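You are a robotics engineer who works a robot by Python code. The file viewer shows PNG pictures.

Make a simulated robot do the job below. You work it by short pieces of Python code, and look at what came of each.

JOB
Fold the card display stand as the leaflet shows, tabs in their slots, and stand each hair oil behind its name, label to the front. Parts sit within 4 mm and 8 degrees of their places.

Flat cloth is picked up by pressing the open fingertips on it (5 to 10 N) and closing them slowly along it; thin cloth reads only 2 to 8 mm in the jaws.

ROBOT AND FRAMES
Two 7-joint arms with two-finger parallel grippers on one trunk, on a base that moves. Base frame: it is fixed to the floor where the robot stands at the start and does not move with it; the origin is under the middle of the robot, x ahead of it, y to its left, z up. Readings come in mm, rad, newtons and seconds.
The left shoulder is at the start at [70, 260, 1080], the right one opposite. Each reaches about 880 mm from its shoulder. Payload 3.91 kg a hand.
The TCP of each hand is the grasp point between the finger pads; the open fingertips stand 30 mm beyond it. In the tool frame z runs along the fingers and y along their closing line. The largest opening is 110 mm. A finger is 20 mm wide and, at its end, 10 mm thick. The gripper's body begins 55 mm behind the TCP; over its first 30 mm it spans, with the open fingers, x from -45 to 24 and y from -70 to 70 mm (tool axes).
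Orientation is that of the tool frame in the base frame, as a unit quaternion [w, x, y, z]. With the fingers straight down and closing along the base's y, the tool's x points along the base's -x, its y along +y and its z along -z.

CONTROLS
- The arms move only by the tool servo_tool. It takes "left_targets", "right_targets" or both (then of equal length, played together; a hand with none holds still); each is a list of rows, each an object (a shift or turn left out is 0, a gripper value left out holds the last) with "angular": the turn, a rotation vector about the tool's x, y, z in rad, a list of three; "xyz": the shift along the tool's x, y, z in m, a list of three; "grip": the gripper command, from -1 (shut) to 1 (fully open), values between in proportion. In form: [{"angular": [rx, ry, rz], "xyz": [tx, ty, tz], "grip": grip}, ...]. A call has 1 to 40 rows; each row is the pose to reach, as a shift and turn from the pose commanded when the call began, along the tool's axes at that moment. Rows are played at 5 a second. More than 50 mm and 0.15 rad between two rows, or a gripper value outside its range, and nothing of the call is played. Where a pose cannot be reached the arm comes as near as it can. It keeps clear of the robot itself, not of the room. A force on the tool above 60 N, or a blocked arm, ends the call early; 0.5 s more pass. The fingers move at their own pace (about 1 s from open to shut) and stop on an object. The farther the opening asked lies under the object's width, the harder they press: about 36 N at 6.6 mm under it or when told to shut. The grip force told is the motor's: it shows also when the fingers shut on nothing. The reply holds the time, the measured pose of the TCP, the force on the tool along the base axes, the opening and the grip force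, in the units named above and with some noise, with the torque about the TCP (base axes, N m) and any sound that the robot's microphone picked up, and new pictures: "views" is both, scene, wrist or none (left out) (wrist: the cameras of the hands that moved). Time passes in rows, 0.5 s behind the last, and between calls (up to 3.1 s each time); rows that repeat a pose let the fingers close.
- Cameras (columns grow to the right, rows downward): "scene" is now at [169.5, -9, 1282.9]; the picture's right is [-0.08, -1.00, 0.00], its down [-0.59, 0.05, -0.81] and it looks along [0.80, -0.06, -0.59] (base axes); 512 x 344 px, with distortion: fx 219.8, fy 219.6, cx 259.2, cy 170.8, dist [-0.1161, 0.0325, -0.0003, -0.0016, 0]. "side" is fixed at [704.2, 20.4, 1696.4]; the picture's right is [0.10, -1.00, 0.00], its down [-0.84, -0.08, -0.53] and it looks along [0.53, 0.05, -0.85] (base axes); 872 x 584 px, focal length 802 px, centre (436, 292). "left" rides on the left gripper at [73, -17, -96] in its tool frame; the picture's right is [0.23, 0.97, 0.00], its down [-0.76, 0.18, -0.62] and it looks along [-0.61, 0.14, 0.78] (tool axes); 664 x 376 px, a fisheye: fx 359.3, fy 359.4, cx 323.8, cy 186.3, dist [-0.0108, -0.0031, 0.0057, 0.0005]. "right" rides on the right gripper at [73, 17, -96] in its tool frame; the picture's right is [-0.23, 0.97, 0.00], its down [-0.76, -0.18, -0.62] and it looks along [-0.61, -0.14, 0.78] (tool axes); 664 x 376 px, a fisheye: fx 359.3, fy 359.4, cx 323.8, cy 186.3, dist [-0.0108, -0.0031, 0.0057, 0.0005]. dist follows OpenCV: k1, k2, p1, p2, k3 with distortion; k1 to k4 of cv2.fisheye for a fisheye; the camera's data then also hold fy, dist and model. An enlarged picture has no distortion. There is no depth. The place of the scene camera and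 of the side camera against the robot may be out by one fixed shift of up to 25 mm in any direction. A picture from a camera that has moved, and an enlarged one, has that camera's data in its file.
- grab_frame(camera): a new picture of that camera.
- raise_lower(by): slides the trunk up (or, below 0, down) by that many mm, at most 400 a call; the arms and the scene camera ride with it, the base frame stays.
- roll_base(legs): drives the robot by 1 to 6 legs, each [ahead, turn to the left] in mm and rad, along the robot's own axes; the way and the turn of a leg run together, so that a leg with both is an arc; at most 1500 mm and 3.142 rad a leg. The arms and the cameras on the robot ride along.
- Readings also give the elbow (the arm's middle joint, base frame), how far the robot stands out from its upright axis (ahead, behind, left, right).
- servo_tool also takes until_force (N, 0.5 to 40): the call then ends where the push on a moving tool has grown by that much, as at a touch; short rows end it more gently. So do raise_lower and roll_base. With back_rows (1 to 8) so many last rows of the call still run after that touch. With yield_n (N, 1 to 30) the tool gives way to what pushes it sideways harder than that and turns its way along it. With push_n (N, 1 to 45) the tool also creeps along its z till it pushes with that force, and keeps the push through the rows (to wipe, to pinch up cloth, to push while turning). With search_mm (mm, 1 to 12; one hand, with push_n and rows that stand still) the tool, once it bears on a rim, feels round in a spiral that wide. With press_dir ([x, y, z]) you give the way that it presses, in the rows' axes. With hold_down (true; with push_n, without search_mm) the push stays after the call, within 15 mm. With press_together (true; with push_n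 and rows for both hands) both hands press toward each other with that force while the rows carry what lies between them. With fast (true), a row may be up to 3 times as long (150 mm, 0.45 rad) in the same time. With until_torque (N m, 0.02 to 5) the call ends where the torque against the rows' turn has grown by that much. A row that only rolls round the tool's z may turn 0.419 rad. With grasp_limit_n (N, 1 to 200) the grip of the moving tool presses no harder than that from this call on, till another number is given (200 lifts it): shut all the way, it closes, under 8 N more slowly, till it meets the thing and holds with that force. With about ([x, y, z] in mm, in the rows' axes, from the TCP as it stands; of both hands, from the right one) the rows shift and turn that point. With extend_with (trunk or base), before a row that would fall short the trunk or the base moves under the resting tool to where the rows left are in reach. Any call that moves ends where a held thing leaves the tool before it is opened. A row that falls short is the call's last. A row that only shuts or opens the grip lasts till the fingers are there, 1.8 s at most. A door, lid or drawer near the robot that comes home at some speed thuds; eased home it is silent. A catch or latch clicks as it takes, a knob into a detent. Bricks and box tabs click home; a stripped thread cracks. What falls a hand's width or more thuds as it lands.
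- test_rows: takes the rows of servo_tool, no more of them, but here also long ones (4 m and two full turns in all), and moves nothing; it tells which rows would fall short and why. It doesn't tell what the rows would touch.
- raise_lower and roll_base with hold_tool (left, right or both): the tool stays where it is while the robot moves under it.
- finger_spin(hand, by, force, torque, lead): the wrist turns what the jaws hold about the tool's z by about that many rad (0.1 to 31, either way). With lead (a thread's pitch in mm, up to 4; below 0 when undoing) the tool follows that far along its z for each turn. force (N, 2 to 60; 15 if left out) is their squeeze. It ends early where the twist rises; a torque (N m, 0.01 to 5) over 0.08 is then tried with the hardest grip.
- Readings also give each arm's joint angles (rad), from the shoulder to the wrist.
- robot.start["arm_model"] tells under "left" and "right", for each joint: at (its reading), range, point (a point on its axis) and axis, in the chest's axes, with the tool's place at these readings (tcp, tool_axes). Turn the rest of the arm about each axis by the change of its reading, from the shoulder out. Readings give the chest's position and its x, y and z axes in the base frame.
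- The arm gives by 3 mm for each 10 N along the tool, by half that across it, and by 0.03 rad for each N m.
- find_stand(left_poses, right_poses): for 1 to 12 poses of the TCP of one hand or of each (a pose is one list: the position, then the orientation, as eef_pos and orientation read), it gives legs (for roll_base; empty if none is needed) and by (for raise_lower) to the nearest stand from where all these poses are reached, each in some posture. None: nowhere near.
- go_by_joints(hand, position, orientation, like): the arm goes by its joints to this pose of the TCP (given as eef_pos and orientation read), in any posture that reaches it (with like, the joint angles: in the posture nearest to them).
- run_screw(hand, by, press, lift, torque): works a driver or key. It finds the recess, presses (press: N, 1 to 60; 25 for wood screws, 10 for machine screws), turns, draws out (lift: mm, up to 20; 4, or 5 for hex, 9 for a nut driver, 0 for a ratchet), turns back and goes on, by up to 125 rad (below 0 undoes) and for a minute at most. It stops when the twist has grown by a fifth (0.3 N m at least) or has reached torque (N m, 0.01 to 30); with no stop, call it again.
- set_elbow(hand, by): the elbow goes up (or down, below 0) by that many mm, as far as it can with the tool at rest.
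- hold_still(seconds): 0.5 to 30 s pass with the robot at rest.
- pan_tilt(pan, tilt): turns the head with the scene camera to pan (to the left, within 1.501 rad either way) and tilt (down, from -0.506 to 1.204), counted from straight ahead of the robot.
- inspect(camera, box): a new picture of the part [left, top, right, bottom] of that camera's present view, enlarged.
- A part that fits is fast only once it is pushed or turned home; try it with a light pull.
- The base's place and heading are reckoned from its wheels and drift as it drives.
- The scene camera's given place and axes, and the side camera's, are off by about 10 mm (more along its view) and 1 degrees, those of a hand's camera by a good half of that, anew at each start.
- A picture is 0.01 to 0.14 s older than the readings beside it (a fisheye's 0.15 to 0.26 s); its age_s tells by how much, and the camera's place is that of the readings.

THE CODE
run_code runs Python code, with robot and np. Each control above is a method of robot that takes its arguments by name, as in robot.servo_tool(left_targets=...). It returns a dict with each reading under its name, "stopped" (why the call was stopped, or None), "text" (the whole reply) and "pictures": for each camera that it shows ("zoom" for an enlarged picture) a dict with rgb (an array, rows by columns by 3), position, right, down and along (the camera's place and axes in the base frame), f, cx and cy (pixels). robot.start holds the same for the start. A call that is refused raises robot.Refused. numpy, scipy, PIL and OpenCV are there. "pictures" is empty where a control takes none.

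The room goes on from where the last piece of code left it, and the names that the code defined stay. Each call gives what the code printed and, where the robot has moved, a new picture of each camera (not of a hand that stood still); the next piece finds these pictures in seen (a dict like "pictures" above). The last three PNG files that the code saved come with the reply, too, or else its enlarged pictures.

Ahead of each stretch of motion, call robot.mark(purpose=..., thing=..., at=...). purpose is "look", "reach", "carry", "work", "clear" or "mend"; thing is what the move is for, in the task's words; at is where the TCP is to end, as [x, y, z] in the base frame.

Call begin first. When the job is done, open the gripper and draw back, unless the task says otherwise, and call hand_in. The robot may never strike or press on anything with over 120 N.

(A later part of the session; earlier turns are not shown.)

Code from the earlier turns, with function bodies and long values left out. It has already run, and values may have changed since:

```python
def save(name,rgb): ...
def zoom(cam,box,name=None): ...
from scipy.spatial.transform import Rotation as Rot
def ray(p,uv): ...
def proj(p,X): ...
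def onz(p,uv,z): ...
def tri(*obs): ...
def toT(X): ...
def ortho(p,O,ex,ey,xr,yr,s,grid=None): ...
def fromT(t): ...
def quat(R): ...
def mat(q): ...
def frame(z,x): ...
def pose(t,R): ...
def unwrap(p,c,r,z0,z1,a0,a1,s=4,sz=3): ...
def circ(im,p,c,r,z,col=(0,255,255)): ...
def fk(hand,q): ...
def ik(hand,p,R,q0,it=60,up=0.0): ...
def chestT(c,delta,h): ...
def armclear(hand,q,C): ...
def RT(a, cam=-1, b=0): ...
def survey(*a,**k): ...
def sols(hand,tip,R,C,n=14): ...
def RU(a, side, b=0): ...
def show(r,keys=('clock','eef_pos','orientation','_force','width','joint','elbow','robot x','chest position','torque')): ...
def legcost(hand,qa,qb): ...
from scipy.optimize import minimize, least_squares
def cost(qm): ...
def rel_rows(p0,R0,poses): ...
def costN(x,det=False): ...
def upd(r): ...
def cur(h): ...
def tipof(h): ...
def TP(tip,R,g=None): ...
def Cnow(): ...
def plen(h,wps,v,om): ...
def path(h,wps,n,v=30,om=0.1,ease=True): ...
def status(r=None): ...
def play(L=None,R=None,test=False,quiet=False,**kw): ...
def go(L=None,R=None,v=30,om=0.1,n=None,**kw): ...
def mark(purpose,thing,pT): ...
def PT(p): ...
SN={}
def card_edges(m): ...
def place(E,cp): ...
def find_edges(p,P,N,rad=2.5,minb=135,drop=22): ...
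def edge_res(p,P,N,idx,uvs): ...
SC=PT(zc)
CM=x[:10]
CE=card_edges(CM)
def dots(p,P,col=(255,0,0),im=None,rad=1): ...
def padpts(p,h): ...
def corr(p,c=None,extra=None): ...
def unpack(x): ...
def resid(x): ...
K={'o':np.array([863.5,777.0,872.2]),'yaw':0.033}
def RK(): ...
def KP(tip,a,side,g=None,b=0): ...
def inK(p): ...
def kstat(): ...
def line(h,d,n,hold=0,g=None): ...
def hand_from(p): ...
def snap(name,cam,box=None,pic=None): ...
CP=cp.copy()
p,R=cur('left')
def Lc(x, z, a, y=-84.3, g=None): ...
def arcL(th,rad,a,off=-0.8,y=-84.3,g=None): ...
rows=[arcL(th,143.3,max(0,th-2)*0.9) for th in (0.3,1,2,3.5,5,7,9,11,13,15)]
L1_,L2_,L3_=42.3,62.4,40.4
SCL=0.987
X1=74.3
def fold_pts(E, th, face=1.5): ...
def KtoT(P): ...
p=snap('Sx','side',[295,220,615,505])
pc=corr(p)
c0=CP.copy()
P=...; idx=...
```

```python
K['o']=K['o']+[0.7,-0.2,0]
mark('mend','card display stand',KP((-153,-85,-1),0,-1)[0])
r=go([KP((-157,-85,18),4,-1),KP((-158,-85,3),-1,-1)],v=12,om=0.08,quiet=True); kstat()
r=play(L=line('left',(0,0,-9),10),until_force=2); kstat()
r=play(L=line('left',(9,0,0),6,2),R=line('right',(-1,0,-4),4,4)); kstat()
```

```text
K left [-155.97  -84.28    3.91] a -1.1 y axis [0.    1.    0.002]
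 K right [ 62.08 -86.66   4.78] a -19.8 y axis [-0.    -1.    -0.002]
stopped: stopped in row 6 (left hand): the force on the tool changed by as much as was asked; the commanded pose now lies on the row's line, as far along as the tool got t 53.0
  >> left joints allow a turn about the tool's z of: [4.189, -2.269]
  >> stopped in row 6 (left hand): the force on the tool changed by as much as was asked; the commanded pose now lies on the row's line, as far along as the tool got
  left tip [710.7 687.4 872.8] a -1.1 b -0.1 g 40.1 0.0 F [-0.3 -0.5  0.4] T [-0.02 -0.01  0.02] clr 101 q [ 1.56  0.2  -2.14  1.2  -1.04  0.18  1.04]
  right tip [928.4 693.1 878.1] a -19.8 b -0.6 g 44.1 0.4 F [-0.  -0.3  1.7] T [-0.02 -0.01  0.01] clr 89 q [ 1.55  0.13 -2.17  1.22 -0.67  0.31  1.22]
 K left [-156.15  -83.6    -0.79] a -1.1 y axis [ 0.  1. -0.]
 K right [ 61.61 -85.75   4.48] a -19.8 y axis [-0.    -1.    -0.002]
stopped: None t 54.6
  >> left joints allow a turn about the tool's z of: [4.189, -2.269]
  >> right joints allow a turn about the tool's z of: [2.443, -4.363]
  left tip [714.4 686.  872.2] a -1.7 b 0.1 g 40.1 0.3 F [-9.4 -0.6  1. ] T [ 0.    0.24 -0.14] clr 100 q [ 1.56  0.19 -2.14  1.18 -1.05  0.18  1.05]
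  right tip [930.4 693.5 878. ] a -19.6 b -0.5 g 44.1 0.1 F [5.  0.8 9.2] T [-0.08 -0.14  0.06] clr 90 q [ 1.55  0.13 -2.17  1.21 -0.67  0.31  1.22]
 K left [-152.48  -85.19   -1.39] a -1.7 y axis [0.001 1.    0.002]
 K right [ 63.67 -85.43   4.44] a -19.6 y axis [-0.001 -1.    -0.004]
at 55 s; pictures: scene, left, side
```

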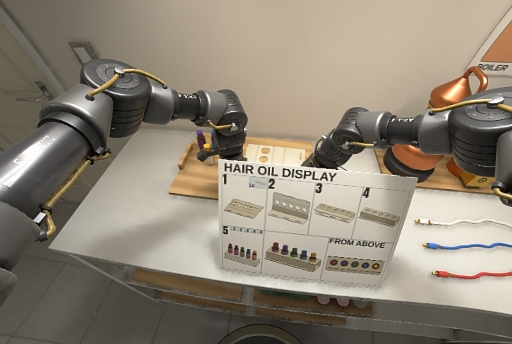

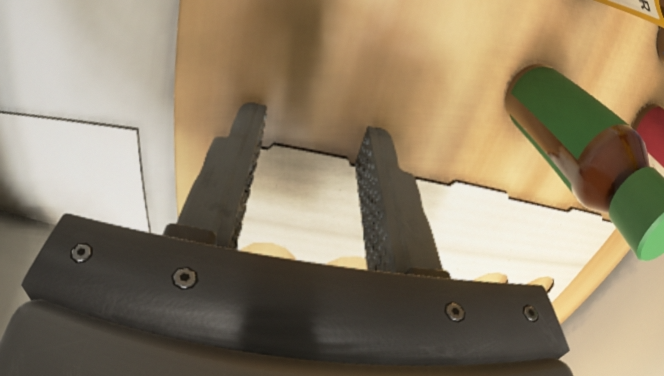

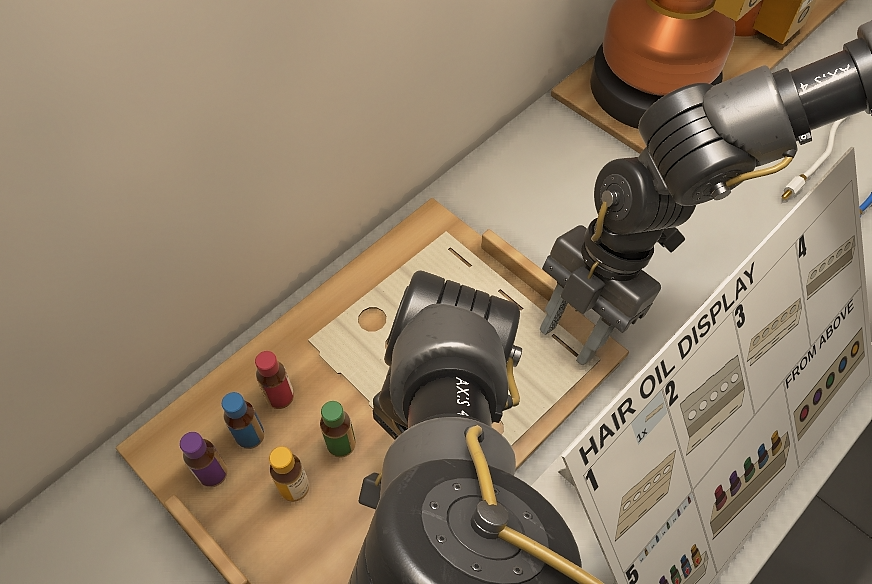

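```python
mark('work','card display stand',cur('left')[0]+[0,0,8])
r=play(L=line('left',(0.5,0,8),5,2),R=line('right',(-1,0,-3),2,5)); kstat()
snap('L4','left',[200,60,480,240]); snap('R4','right',[120,150,440,330]); save('a.png',np.hstack([SN['L4']['rgb'],SN['R4']['rgb']]))
p=snap('Sx','side',[295,220,615,505]); save('b.png',dots(corr(p),KtoT(fold_pts(CE,[0,0,0])[0])))
```

```text
stopped: None t 56.1
  >> left joints allow a turn about the tool's z of: [4.189, -2.094]
  >> right joints allow a turn about the tool's z of: [2.443, -4.363]
  left tip [714.  686.4 880.5] a -2.0 b -0.0 g 40.1 0.1 F [-11.4   0.4   0.9] T [-0.03  0.29 -0.12] clr 102 q [ 1.57  0.19 -2.14  1.2  -1.07  0.18  1.05]
  right tip [930.6 693.6 877.9] a -19.4 b -0.4 g 44.1 0.1 F [ 8.1 -0.8 15.6] T [-0.17 -0.24  0.09] clr 88 q [ 1.55  0.13 -2.17  1.2  -0.67  0.32  1.22]
 K left [-152.83  -84.77    6.92] a -2.0 y axis [0.001 1.    0.001]
 K right [ 63.85 -85.33   4.3 ] a -19.4 y axis [-0.001 -1.    -0.005]
at 56 s; pictures: scene, left, side, a.png, b.png
```

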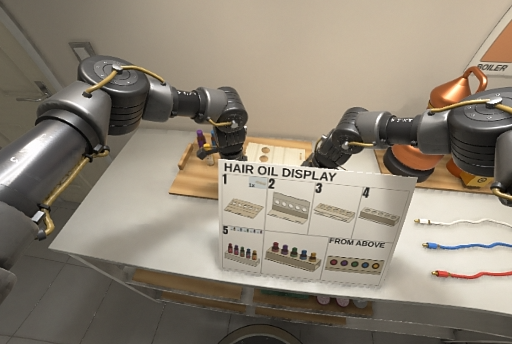

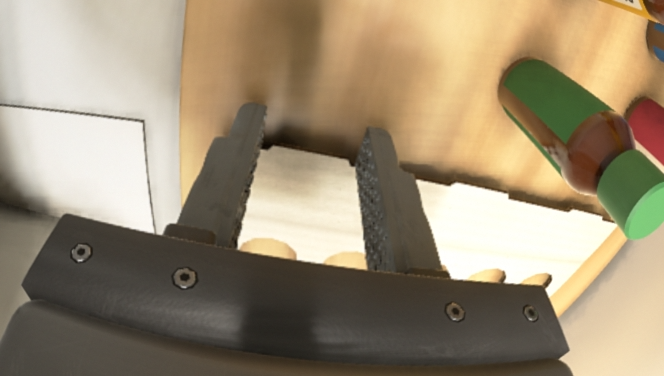

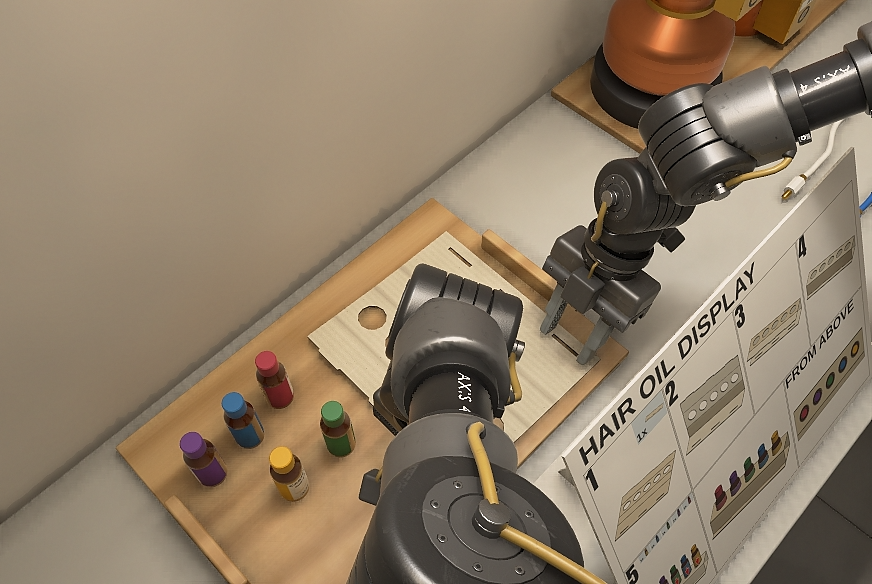

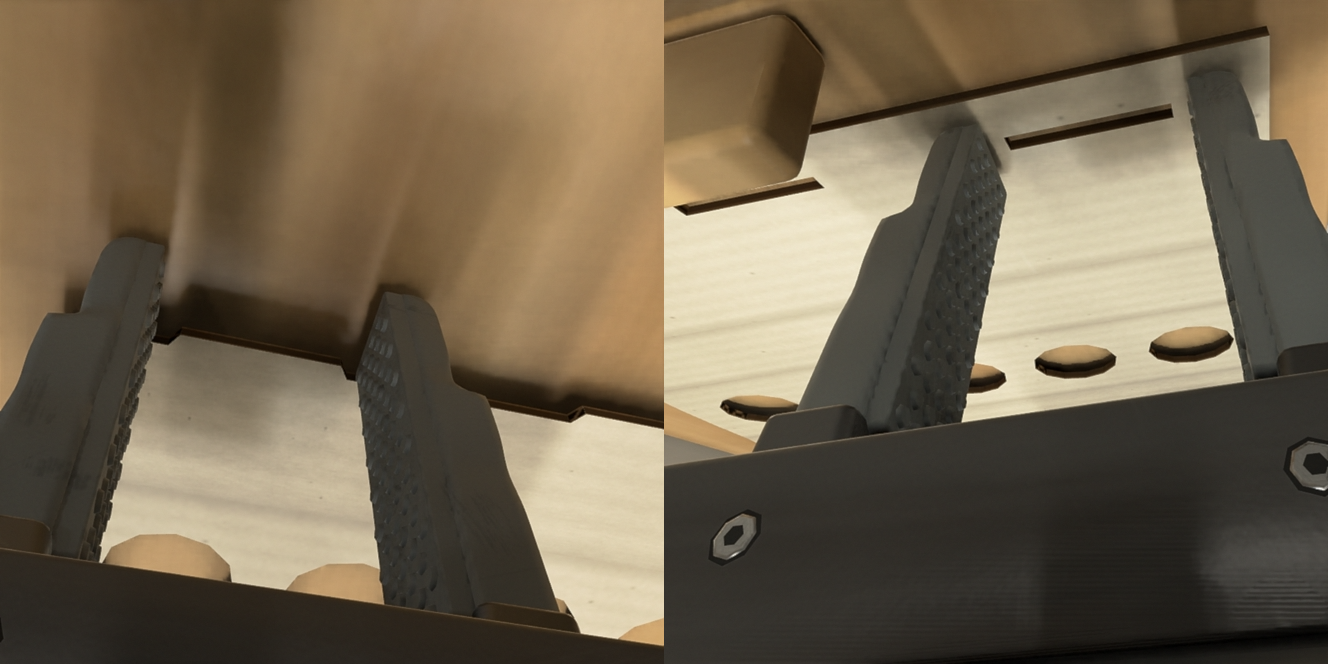

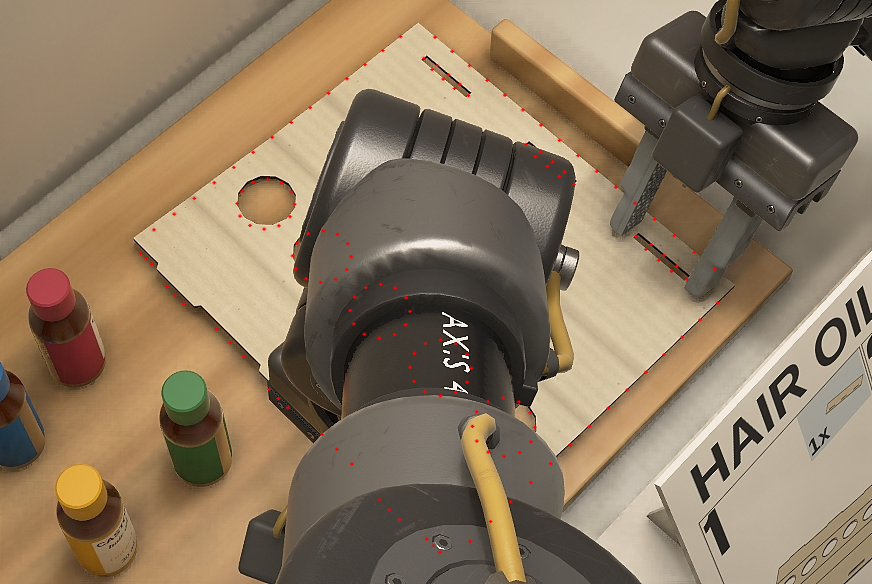

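```python
def shape_pts(E,s,face=1.5):
    # s = dx,dy,dyaw(deg),base tilt about its lip(deg),th1,th2,th3
    P,N,F,seg=fold_pts(E,s[4:7],face)
    Rt=Rot.from_euler('y',s[3],degrees=True).as_matrix(); piv=np.array([78.3,0,-1.5]) if s[3]>=0 else np.array([0,0,-1.5])
    Rz=Rot.from_euler('z',s[2],degrees=True).as_matrix()
    P=((P-piv)@Rt.T+piv)@Rz.T+[s[0],s[1],0]; M=RK()@Rz@Rt
    return KtoT(P),N@M.T,F@M.T,seg
def eres(p,P,N,F,idx,uvs):
    if len(idx)==0: return np.zeros(0)
    a=proj(p,P[idx]); t=proj(p,P[idx]+np.cross(N[idx],F[idx])*0.5)-a; t/=np.linalg.norm(t,axis=1)[:,None]
    d=uvs-a; return d[:,0]*t[:,1]-d[:,1]*t[:,0]
def fit_shape(pics,s0,rad=4,minb=110):
    s=np.array(s0,float)
    for it in range(4):
        P,N,F,seg=shape_pts(CE,s); ob=[find_edges(p,P,N,rad=rad,minb=minb) for p in pics]
        def f(v):
            P,N,F,seg=shape_pts(CE,v)
            return np.concatenate([eres(p,P,N,F,*o_) for p,o_ in zip(pics,ob)]+[(v-s0)/10])
        s=least_squares(f,s,loss='cauchy',f_scale=1).x
    return s,[len(o_[0]) for o_ in ob]
print(fit_shape([corr(SN['Sx']),corr(SN['R4'])],[1.5,0,0,0.5,3,0,0]))
th0=2.8
def arc_rel(ths,rads,As,th0,rad0,a0,ys=None):
    # rows from differences of the nominal arc, so that the present push is kept
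    p,R=cur('left'); b=arcL(th0,rad0,a0); out=[]
    for i,(th,rad,a) in enumerate(zip(ths,rads,As)):
        n=arcL(th,rad,a); out.append((p+n[0]-b[0]+(RK()@[0,ys[i],0] if ys is not None else 0),n[1]@b[1].T@R,None))
    return out
ths=[4,5.5,7,8.5,10,11.5,13,13,13]
rows=arc_rel(ths,[137.5]*9,[0,0,0.5,1,1.5,2,2,2,2],th0,137.5,0)
mark('work','card display stand',rows[-1][0])
r=play(L=rows); kstat()
snap('R4','right',[120,150,440,330]); save('a.png',SN['R4']['rgb'])
p=snap('Sx','side',[295,220,615,505])
s,nn=fit_shape([corr(SN['Sx']),corr(SN['R4'])],[1.5,0,0,1,12,0,0],rad=6); print(s,nn)
save('b.png',dots(corr(p),shape_pts(CE,s)[0]))
```

```text
(array([ 0.659,  0.394, -0.02 , -0.   ,  1.81 ,  1.155,  1.38 ]), [71, 48])
stopped: None t 58.0
  >> left joints allow a turn about the tool's z of: [4.363, -2.094]
  left tip [718.4 685.9 903.7] a 0.3 b 0.4 g 40.1 0.1 F [-7.2 -0.5  0.5] T [ 0.01  0.21 -0.08] clr 114 q [ 1.61  0.23 -2.1   1.26 -1.08  0.19  1.06]
  right tip [930.7 693.7 877.9] a -19.4 b -0.4 g 44.1 0.0 F [ 7.9 -1.1 15.2] T [-0.14 -0.23  0.11] clr 88 q [ 1.55  0.13 -2.17  1.2  -0.67  0.32  1.22]
 K left [-148.43  -85.38   30.1 ] a 0.4 y axis [0.003 1.    0.006]
 K right [ 63.93 -85.27   4.3 ] a -19.4 y axis [-0.001 -1.    -0.005]
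[ 0.506  0.362  0.169  0.     4.46  11.68   2.849] [63, 35]
at 58 s; pictures: scene, left, side, a.png, b.png
```

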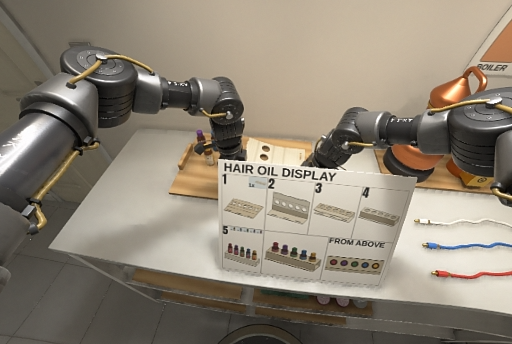

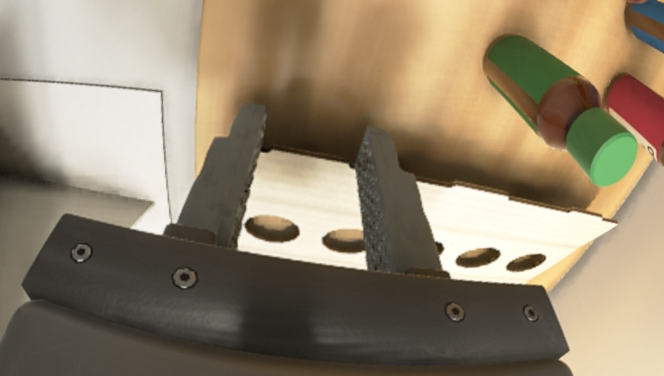

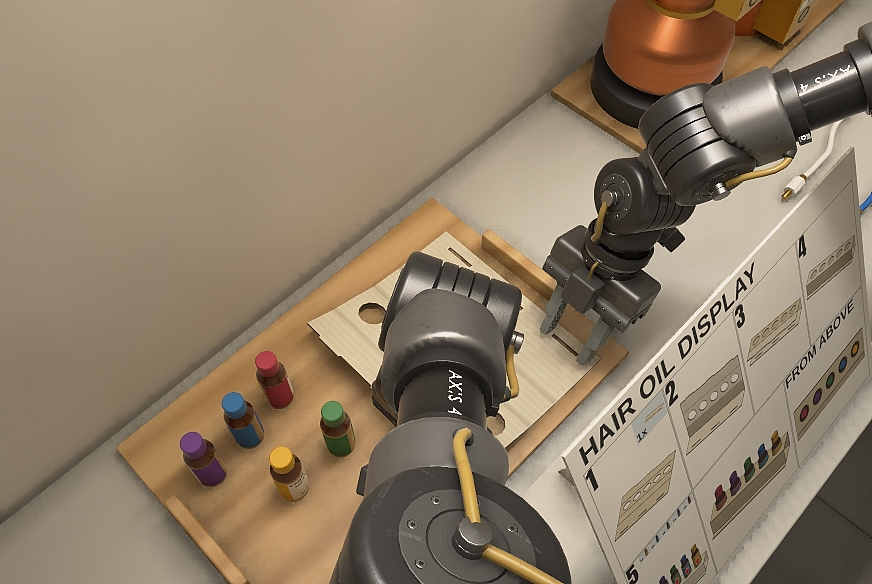

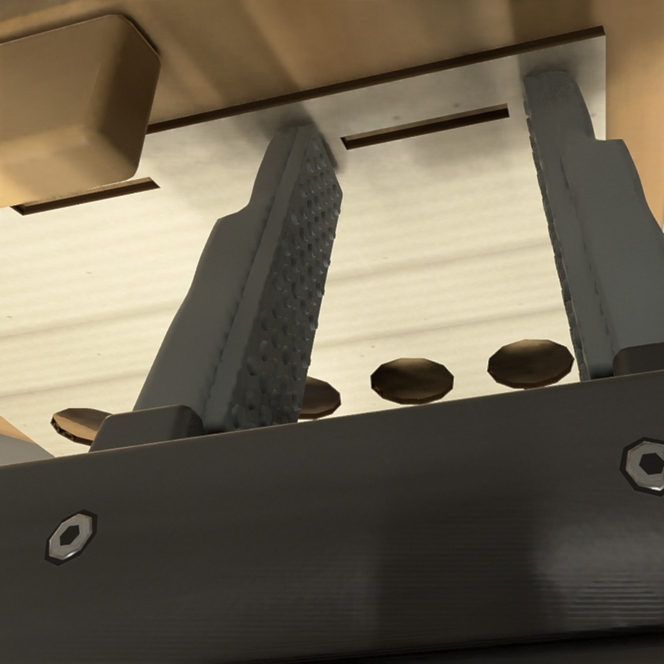

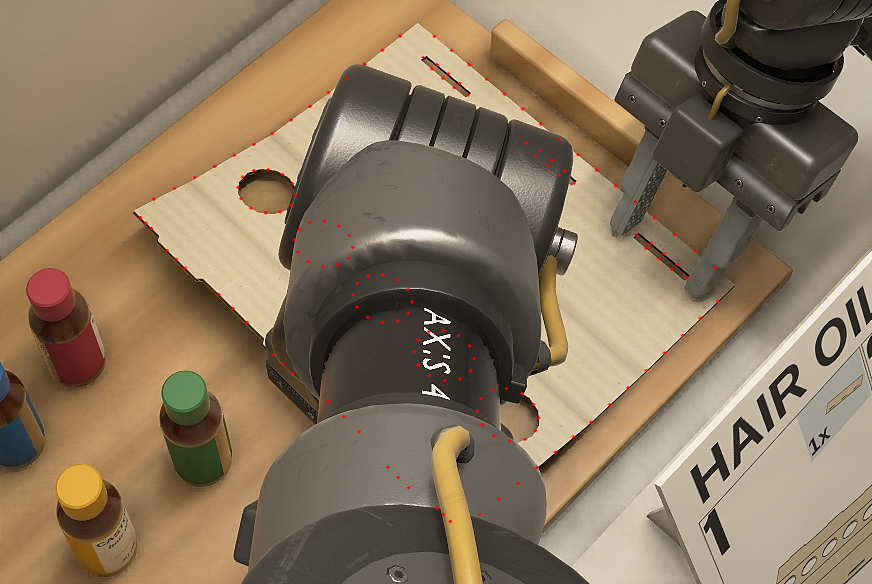

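```python
ths=np.linspace(12.6,29,13)[1:]
rads=np.interp(ths,[12.6,18,23,29],[142,141,139,133]); As=np.interp(ths,[12.6,15,29],[0.5,4,45])
rows=arc_rel(ths,rads,As,12.6,142,0.5); rows+= [rows[-1]]
mark('work','card display stand',rows[-1][0])
r=play(L=rows); kstat()
snap('R4','right',[120,150,440,330]); snap('L4','left',[200,60,480,240]); save('a.png',np.hstack([SN['L4']['rgb'],SN['R4']['rgb']]))
p=snap('Sx','side',[295,220,615,505])
for s0 in ([0,0,0,1,20,12,2],[0,0,0,10,5,14,2],[0,0,0,1,10,25,2]):
    s,nn=fit_shape([corr(SN['Sx']),corr(SN['R4'])],s0,rad=6); print(s,nn)
save('b.png',dots(corr(p),shape_pts(CE,s)[0]))
```

```text
stopped: None t 61.3
  >> left joints allow a turn about the tool's z of: [4.189, -2.443]
  left tip [747.6 688.3 931.7] a 45.5 b 1.8 g 40.1 0.1 F [ 0.1 -0.6 -1.1] T [0.01 0.01 0.01] clr 176 q [ 1.4   0.6  -1.83  1.31 -0.62  0.53  0.87]
  right tip [930.  693.7 878.1] a -19.6 b -0.5 g 44.1 0.1 F [ 3.7 -1.4 14.3] T [-0.13 -0.16 -0.04] clr 89 q [ 1.55  0.13 -2.17  1.2  -0.67  0.31  1.22]
 K left [-119.16  -84.1    58.09] a 45.5 y axis [-0.006  1.     0.002]
 K right [ 63.25 -85.23   4.54] a -19.6 y axis [-0.003 -1.    -0.003]
[-0.646 -0.055  0.065  4.91  14.684 13.652  4.466] [137, 17]
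[-0.643 -0.061  0.065  4.986 14.448 13.861  4.392] [137, 17]
[-0.644 -0.061  0.065  4.988 14.437 13.882  4.373] [137, 17]
at 61 s; pictures: scene, left, side, a.png, b.png
```

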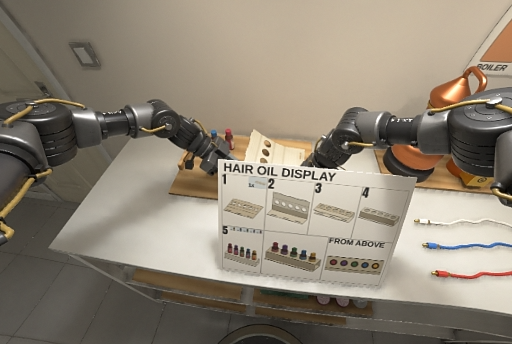

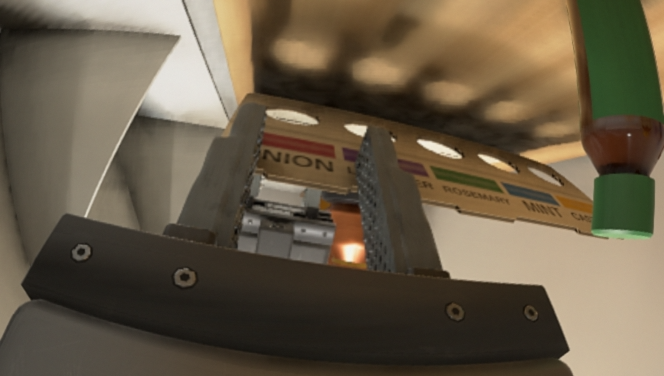

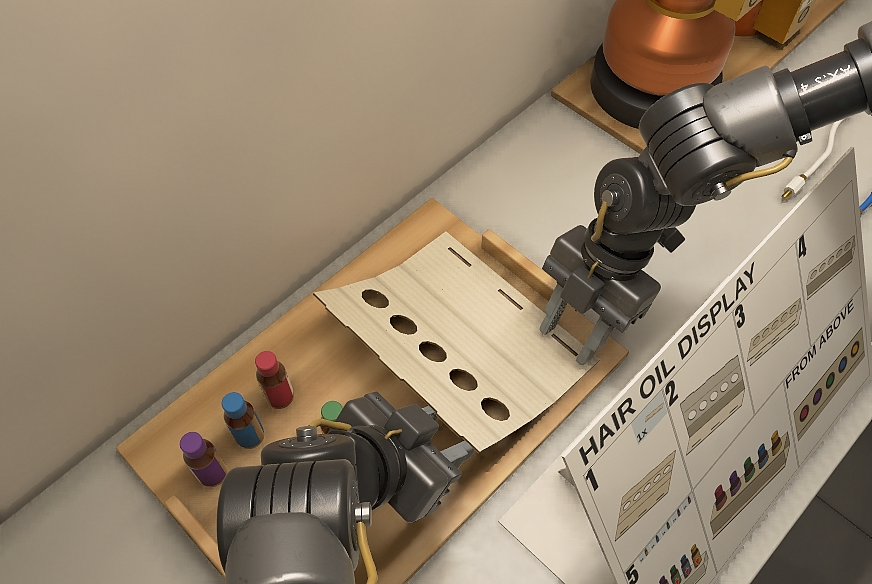

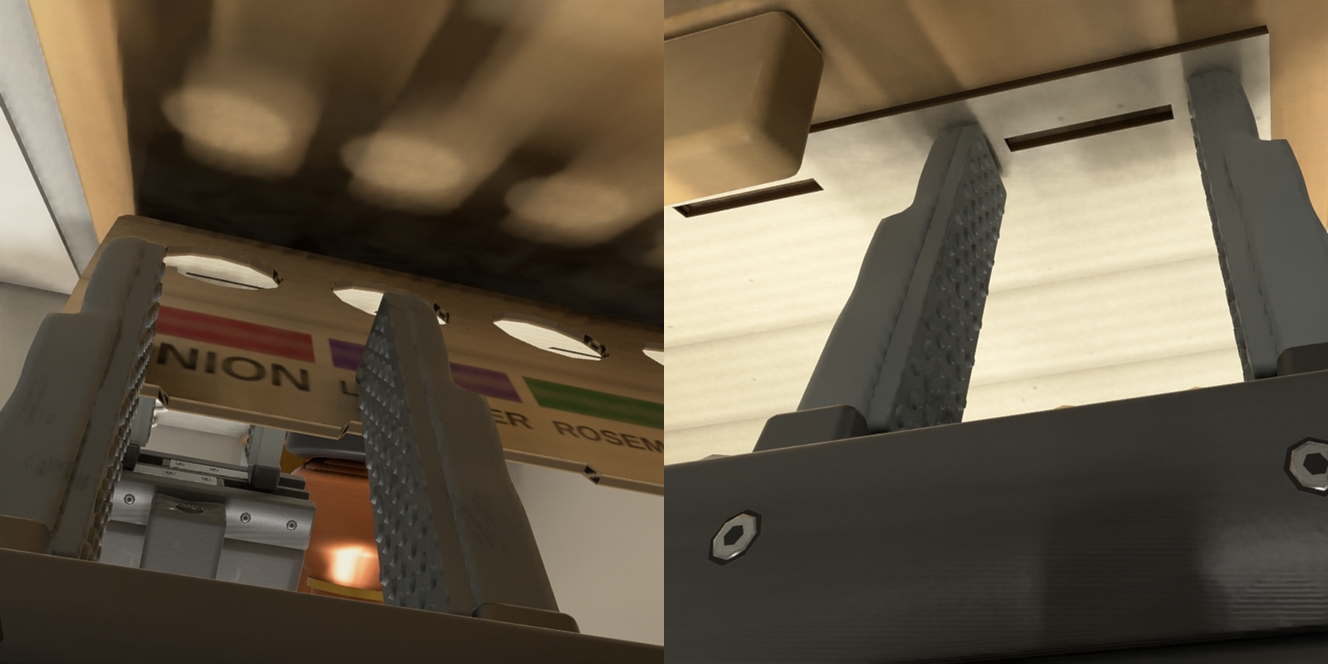

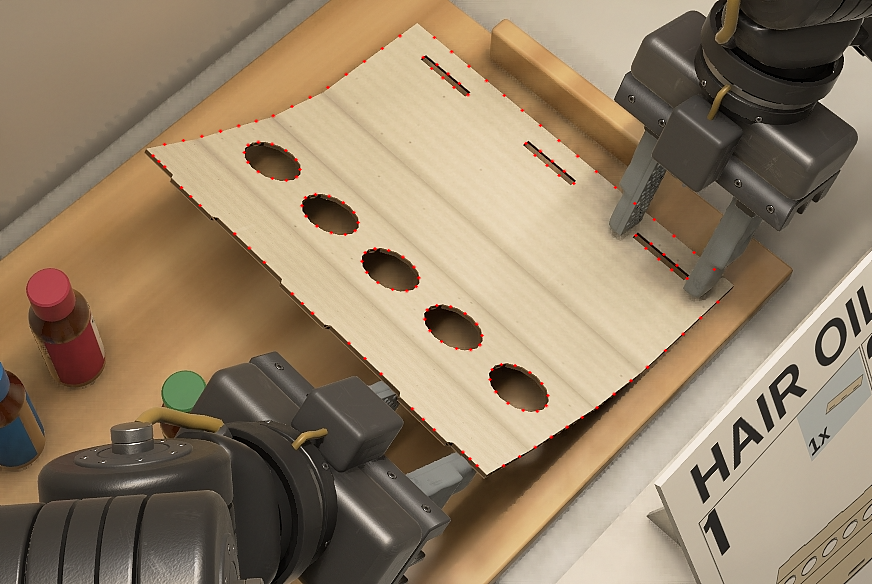

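```python
mark('work','card display stand',KP((47,-85,6),-27,1)[0])
pR,RRc=cur('right')
# the right hand's commanded pose lies about 8 mm deeper and 2 mm further left than the measured one
pre=RK()@np.array([-2.0,0,-8.0])
wp=[KP((62,-85,12),-21,1),KP((55,-85,20),-24,1),KP((48,-85,18),-27,1),KP((47,-85,8),-27,1),KP((47,-85,1),-27,1),KP((47,-85,-2),-27,1),KP((47,-85,-2),-27,1)]
Rrows=[(w[0]-pre,w[1],None) for w in wp]
pL,RLc=cur('left')
Lrows=[(pL+RLc[:,2]*10*min(1,(i+1)/2),RLc,None) for i in range(len(Rrows))]
r=play(L=Lrows,R=Rrows); kstat()
p=snap('Sx','side',[295,190,615,505])
s,nn=fit_shape([corr(SN['Sx'])],[0,0,0,0,22,14,4],rad=6); print(s,nn)
save('b.png',dots(corr(p),shape_pts(CE,s)[0]))
```

```text
stopped: None t 62.7
  >> left joints allow a turn about the tool's z of: [4.363, -2.618]
  >> right joints allow a turn about the tool's z of: [2.618, -4.363]
  left tip [752.9 686.9 926.1] a 45.5 b 1.8 g 40.1 0.4 F [-0.5  0.1  0. ] T [-0.01  0.02  0.05] clr 176 q [ 1.39  0.59 -1.83  1.3  -0.61  0.52  0.87]
  right tip [913.2 692.1 879.3] a -27.6 b -0.9 g 44.0 0.7 F [ 3.3 -2.2 17.1] T [-0.16  0.01  0.04] clr 77 q [ 1.5   0.19 -2.1   1.21 -0.58  0.33  1.17]
 K left [-113.93  -85.65   52.49] a 45.6 y axis [-0.007  1.     0.002]
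 K right [ 46.43 -86.22   5.72] a -27.6 y axis [ 0.004 -1.    -0.003]
[ 7.435  2.452  1.398 -0.    19.819 11.771  2.719] [133]
at 63 s; pictures: scene, right, left, side, b.png
```

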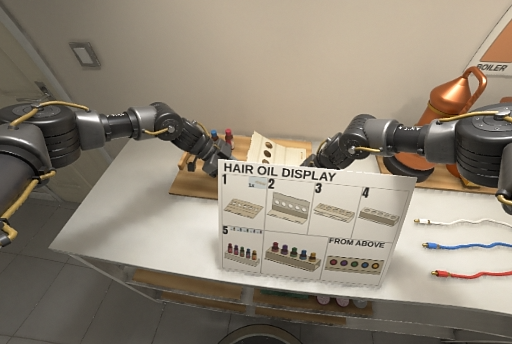

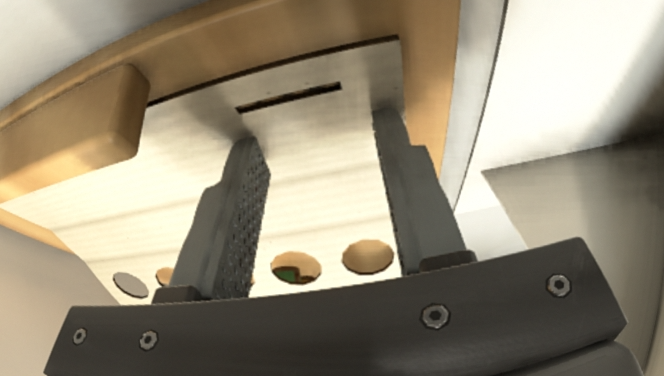

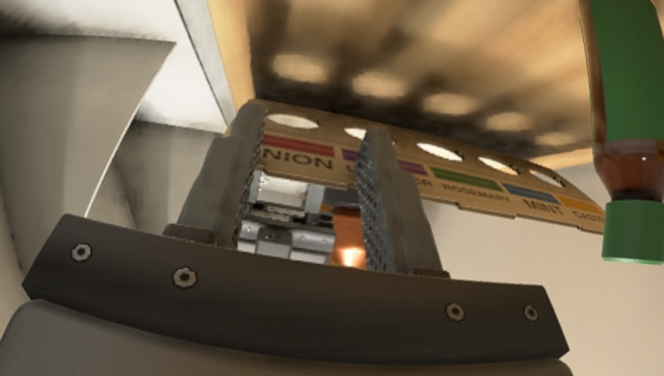

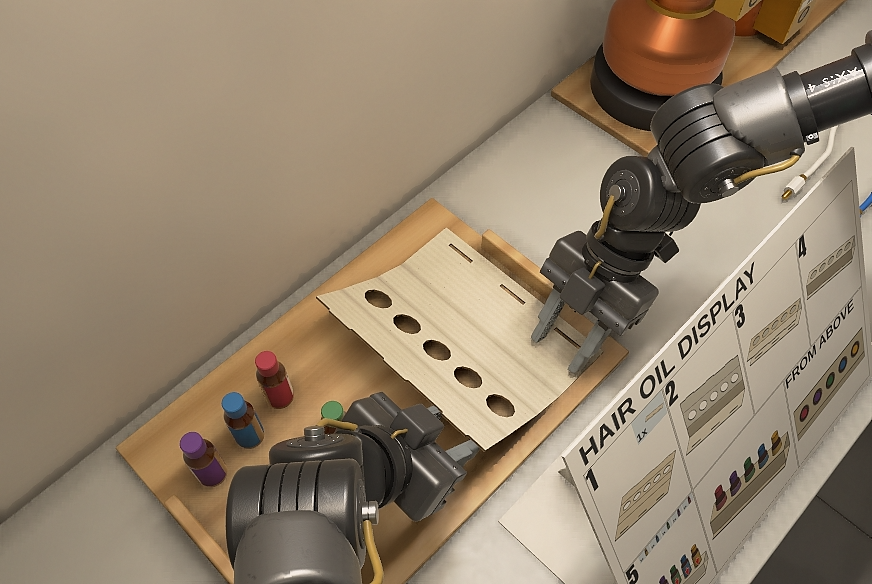

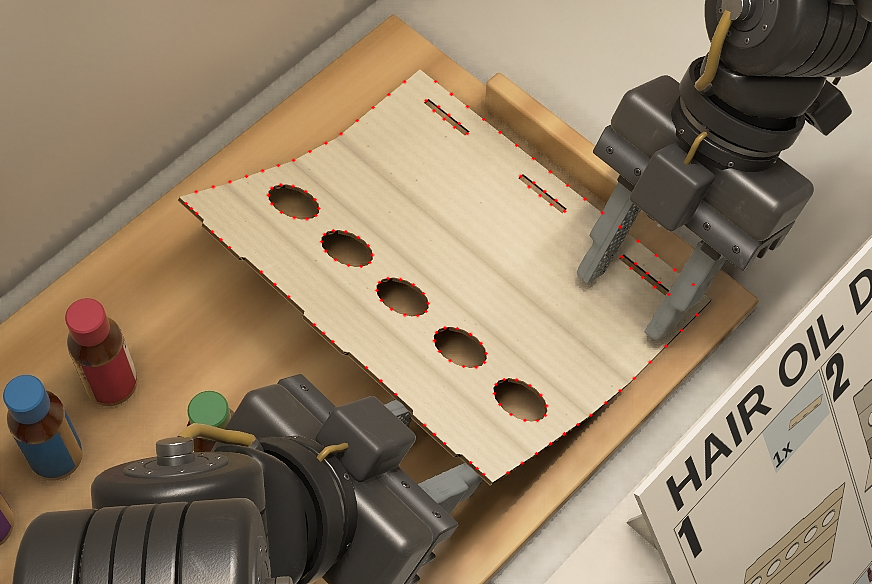

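```python
def reK(s):
    K['o']=K['o']+RK()@np.array([s[0],s[1],0]); K['yaw']+=np.radians(s[2])
reK(s); print(K); kstat()
ths=np.linspace(27,106,9)[1:]
wp=[arcL(t,np.interp(t,[27,60],[131,119]),np.interp(t,[27,106],[45.6,62]),off=0,y=np.interp(t,[27,80],[-85,-70.6])) for t in ths]
mark('work','card display stand',wp[-1][0])
r=go(L=wp,v=9); kstat()
p=snap('Sx','side',[330,150,650,465]); snap('H','scene',[215,100,345,185]); save('a.png',SN['H']['rgb'])
save('b.png',dots(corr(p),shape_pts(CE,[0,0,0,0,98,13,2],-1.5)[0]))
```

```text
{'o': array([871.042, 779.318, 873.6  ]), 'yaw': np.float64(0.06040555015386191)}
 K left [-123.48  -85.12   52.49] a 45.6 y axis [0.017 1.    0.002]
 K right [ 36.82 -89.6    5.72] a -27.6 y axis [-0.02  -1.    -0.003]
stopped: None t 67.9
  >> left joints allow a turn about the tool's z of: [4.538, -2.793]
  left tip [905.5 710.6 977.9] a 61.9 b 2.8 g 40.1 0.0 F [0.2 0.1 0. ] T [-0.   -0.01 -0.04] clr 115 q [ 1.29  0.39 -1.65  1.21 -0.45  0.53  1.  ]
  right tip [913.1 692.3 879.3] a -27.6 b -0.9 g 44.0 0.4 F [ 2.3 -1.6 15.2] T [-0.2   0.04  0.  ] clr 77 q [ 1.5   0.19 -2.1   1.21 -0.58  0.33  1.17]
 K left [ 30.25 -70.65 104.29] a 61.9 y axis [ 0.004  1.    -0.002]
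 K right [ 36.7  -89.43   5.72] a -27.6 y axis [-0.022 -1.    -0.003]
at 68 s; pictures: scene, left, side, a.png, b.png
```

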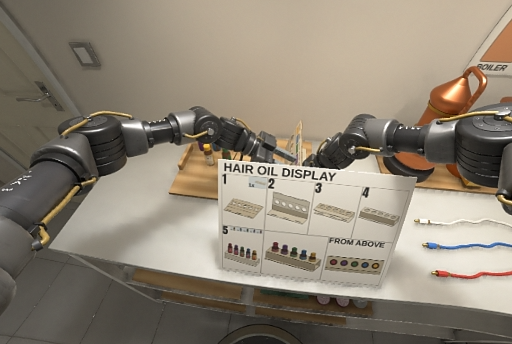

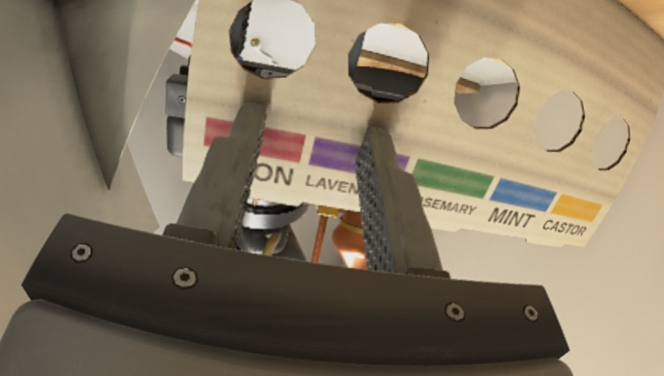

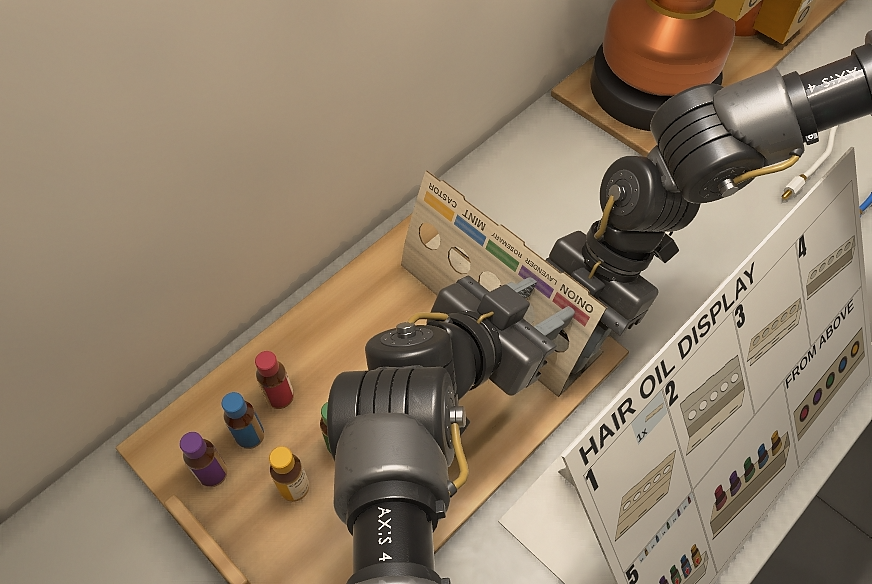

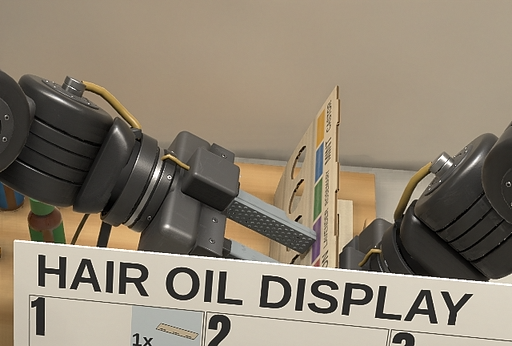

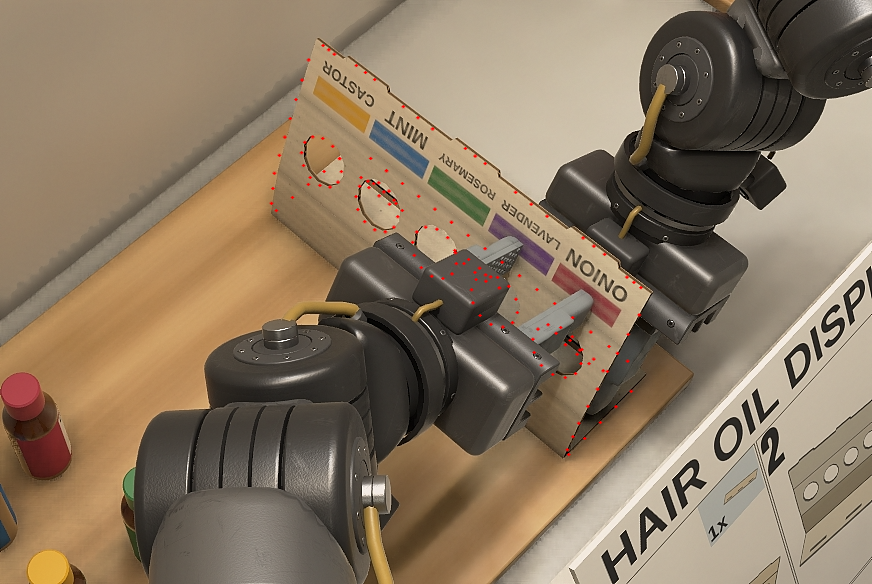

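```python
def feat(name):
    # flat-card features: h1..h5; c1/c2/c3/e(tab root)/l(lip) with n(near) or f(far)
    if name[0]=='h': return [0,(int(name[1])-3)*CM[3],0,0]
    y=CM[2]*(1 if name[-1]=='f' else -1)
    x={'c1':X1-1e-3,'c2':X1-L1_/SCL-1e-3,'c3':X1-(L1_+L2_)/SCL+1e-3,'e':CM[0],'l':CM[1]}[name[:-1]]
    return [x,y,0,0]
def fit_pts(obs,s0,sig=(1,1,.3,1,30,30,30),verbose=True):
    s0=np.array(s0,float)
    def f(v):
        out=[]
        for p,name,face,uv in obs: out+=list(proj(p,shape_pts(np.array([feat(name)]),v,face)[0])[0]-uv)
        return np.r_[out,(v-s0)/np.array(sig)]
    o=least_squares(f,s0,loss='soft_l1')
    if verbose: print('shape',np.round(o.x,1),'res',np.round(o.fun[:-7],1))
    return o.x
ps=corr(SN['Sx']); pl=corr(snap('Lf','left',pic=seen['left']))
s=fit_pts([(ps,'ef',-1.5,(319,38)),(ps,'en',-1.5,(650,294)),(ps,'c1n',-1.5,(566,457)),(ps,'c1f',-1.5,(272,215)),(ps,'c2f',-1.5,(273,166)),(ps,'h5',-1.5,(323,160)),(ps,'h4',-1.5,(379,203)),
 (pl,'h1',-1.5,(272,38)),(pl,'h2',-1.5,(388,62)),(pl,'h3',-1.5,(486,92)),(pl,'h4',-1.5,(560,121)),(pl,'h5',-1.5,(611,143)),(pl,'en',-1.5,(183,180))],[0,0,0,0,90,20,0])
```

```text
shape [  1.2   0.   -0.1  -0.   94.   27.7 -17.7] res [-0.8  1.8  2.   0.8 -2.2  0.6 -0.6 -2.7 -0.5  5.4  2.1 -0.   1.3  1.3 -0.1  2.6  0.3  5.2  0.6  5.8 -0.8  4.7 -0.5  5.4  0.6 -2.2]
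at 68 s; pictures: none, as the robot has not moved
```

```python
wp=[KP((0,-70.6,103),65,-1),KP((-30,-70.6,93),70,-1)]
mark('reach','card display stand',wp[-1][0])
r=go(L=wp,v=10); kstat()
p=snap('Sx','side',[330,150,650,465]); snap('Lz','left',[150,0,640,260]); save('a.png',SN['Lz']['rgb'])
save('b.png',dots(corr(p),shape_pts(CE,[1,0,0,0,75,10,0],-1.5)[0]))
```

```text
stopped: None t 70.4
  >> left joints allow a turn about the tool's z of: [4.712, -2.793]
  left tip [844.9 708.6 966.7] a 69.9 b 3.5 g 40.1 0.1 F [-0.6 -0.7  0.1] T [0.   0.01 0.  ] clr 165 q [ 1.19  0.5  -1.6   1.18 -0.37  0.7   0.91]
  right tip [913.  692.3 879.3] a -27.6 b -0.9 g 44.0 0.0 F [ 2.6 -0.9 16.7] T [-0.12 -0.03 -0.02] clr 77 q [ 1.5   0.19 -2.1   1.21 -0.58  0.33  1.17]
 K left [-30.37 -69.02  93.11] a 69.9 y axis [-0.004  1.     0.003]
 K right [ 36.64 -89.35   5.72] a -27.6 y axis [-0.022 -1.    -0.003]
at 70 s; pictures: scene, left, side, a.png, b.png
```

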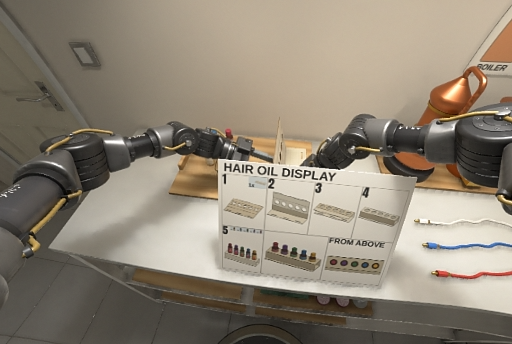

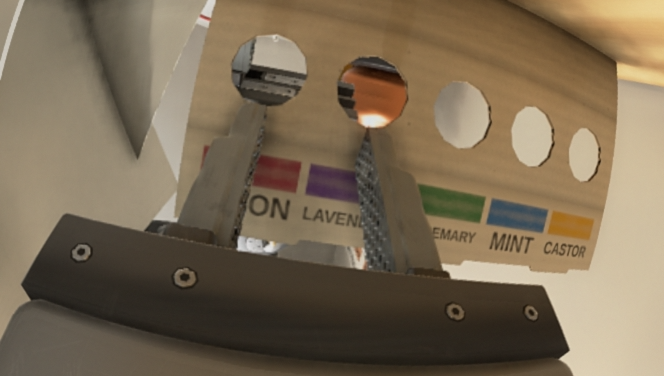

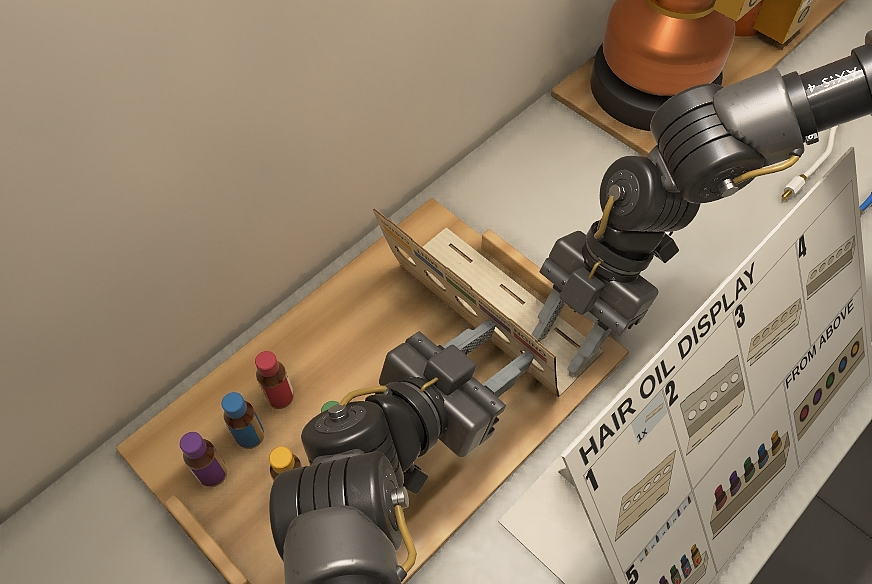

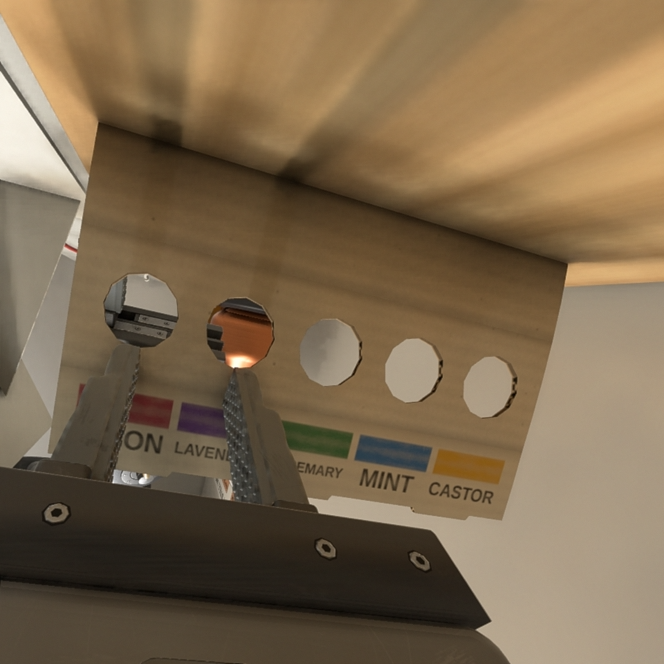

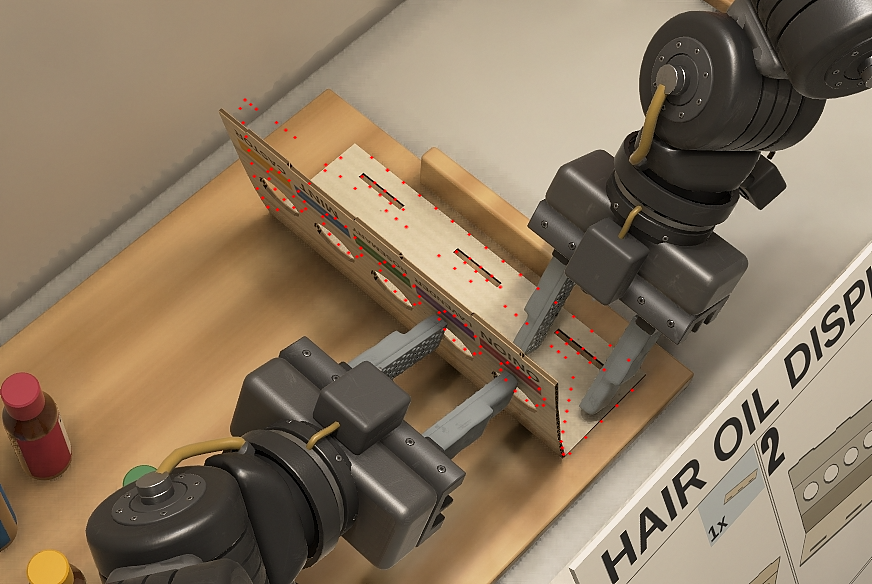

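```python
ps=corr(SN['Sx']); pl=corr(SN['Lz'])
s=fit_pts([(ps,'ef',-1.5,(219,112)),(ps,'en',-1.5,(556,383)),(ps,'c1n',-1.5,(562,456)),(ps,'lf',1.5,(356,143)),(ps,'c1f',-1.5,(272,217)),
 (pl,'h1',-1.5,(141,310)),(pl,'h2',-1.5,(240,333)),(pl,'h3',-1.5,(331,352)),(pl,'h4',-1.5,(414,370)),(pl,'h5',-1.5,(490,387)),(pl,'ef',-1.5,(502,519)),(pl,'c1n',-1.5,(99,123)),(pl,'c1f',-1.5,(568,263))],[0,0,0,0,70,10,0])
print(inK(SN['Lz']['hands']['left'][0][0]+30*cur('left')[1][:,2]))
for n in ('c2n','h1','h2','c3n','en'): print(n,inK(shape_pts(np.array([feat(n)]),s,-1.5)[0][0]))
zz=snap('x','side',[470,310,560,375]); save('a.png',zz['rgb'])
save('b.png',dots(pl,shape_pts(CE,s,-1.5)[0]))
```

```text
shape [ 1.7 -0.6 -0.1 -0.  70.9  8.4 -2.8] res [ 0.5 -1.1  0.7  3.4  3.2  2.1  1.3 -1.1  0.8 -4.1 -0.3  1.2 -0.   0.9 -0.2  2.6  0.3  3.7  1.2  4.2 -0.1  6.2 -0.1  1.1  2.   5.3]
[-29.521 -70.248  93.308]
c2n [ -13.755 -125.838   39.681]
h1 [-19.527 -94.711  70.166]
h2 [-19.472 -47.656  70.166]
c3n [ -25.434 -125.825  100.976]
en [ -34.874 -125.814  139.93 ]
at 70 s; pictures: a.png, b.png
```

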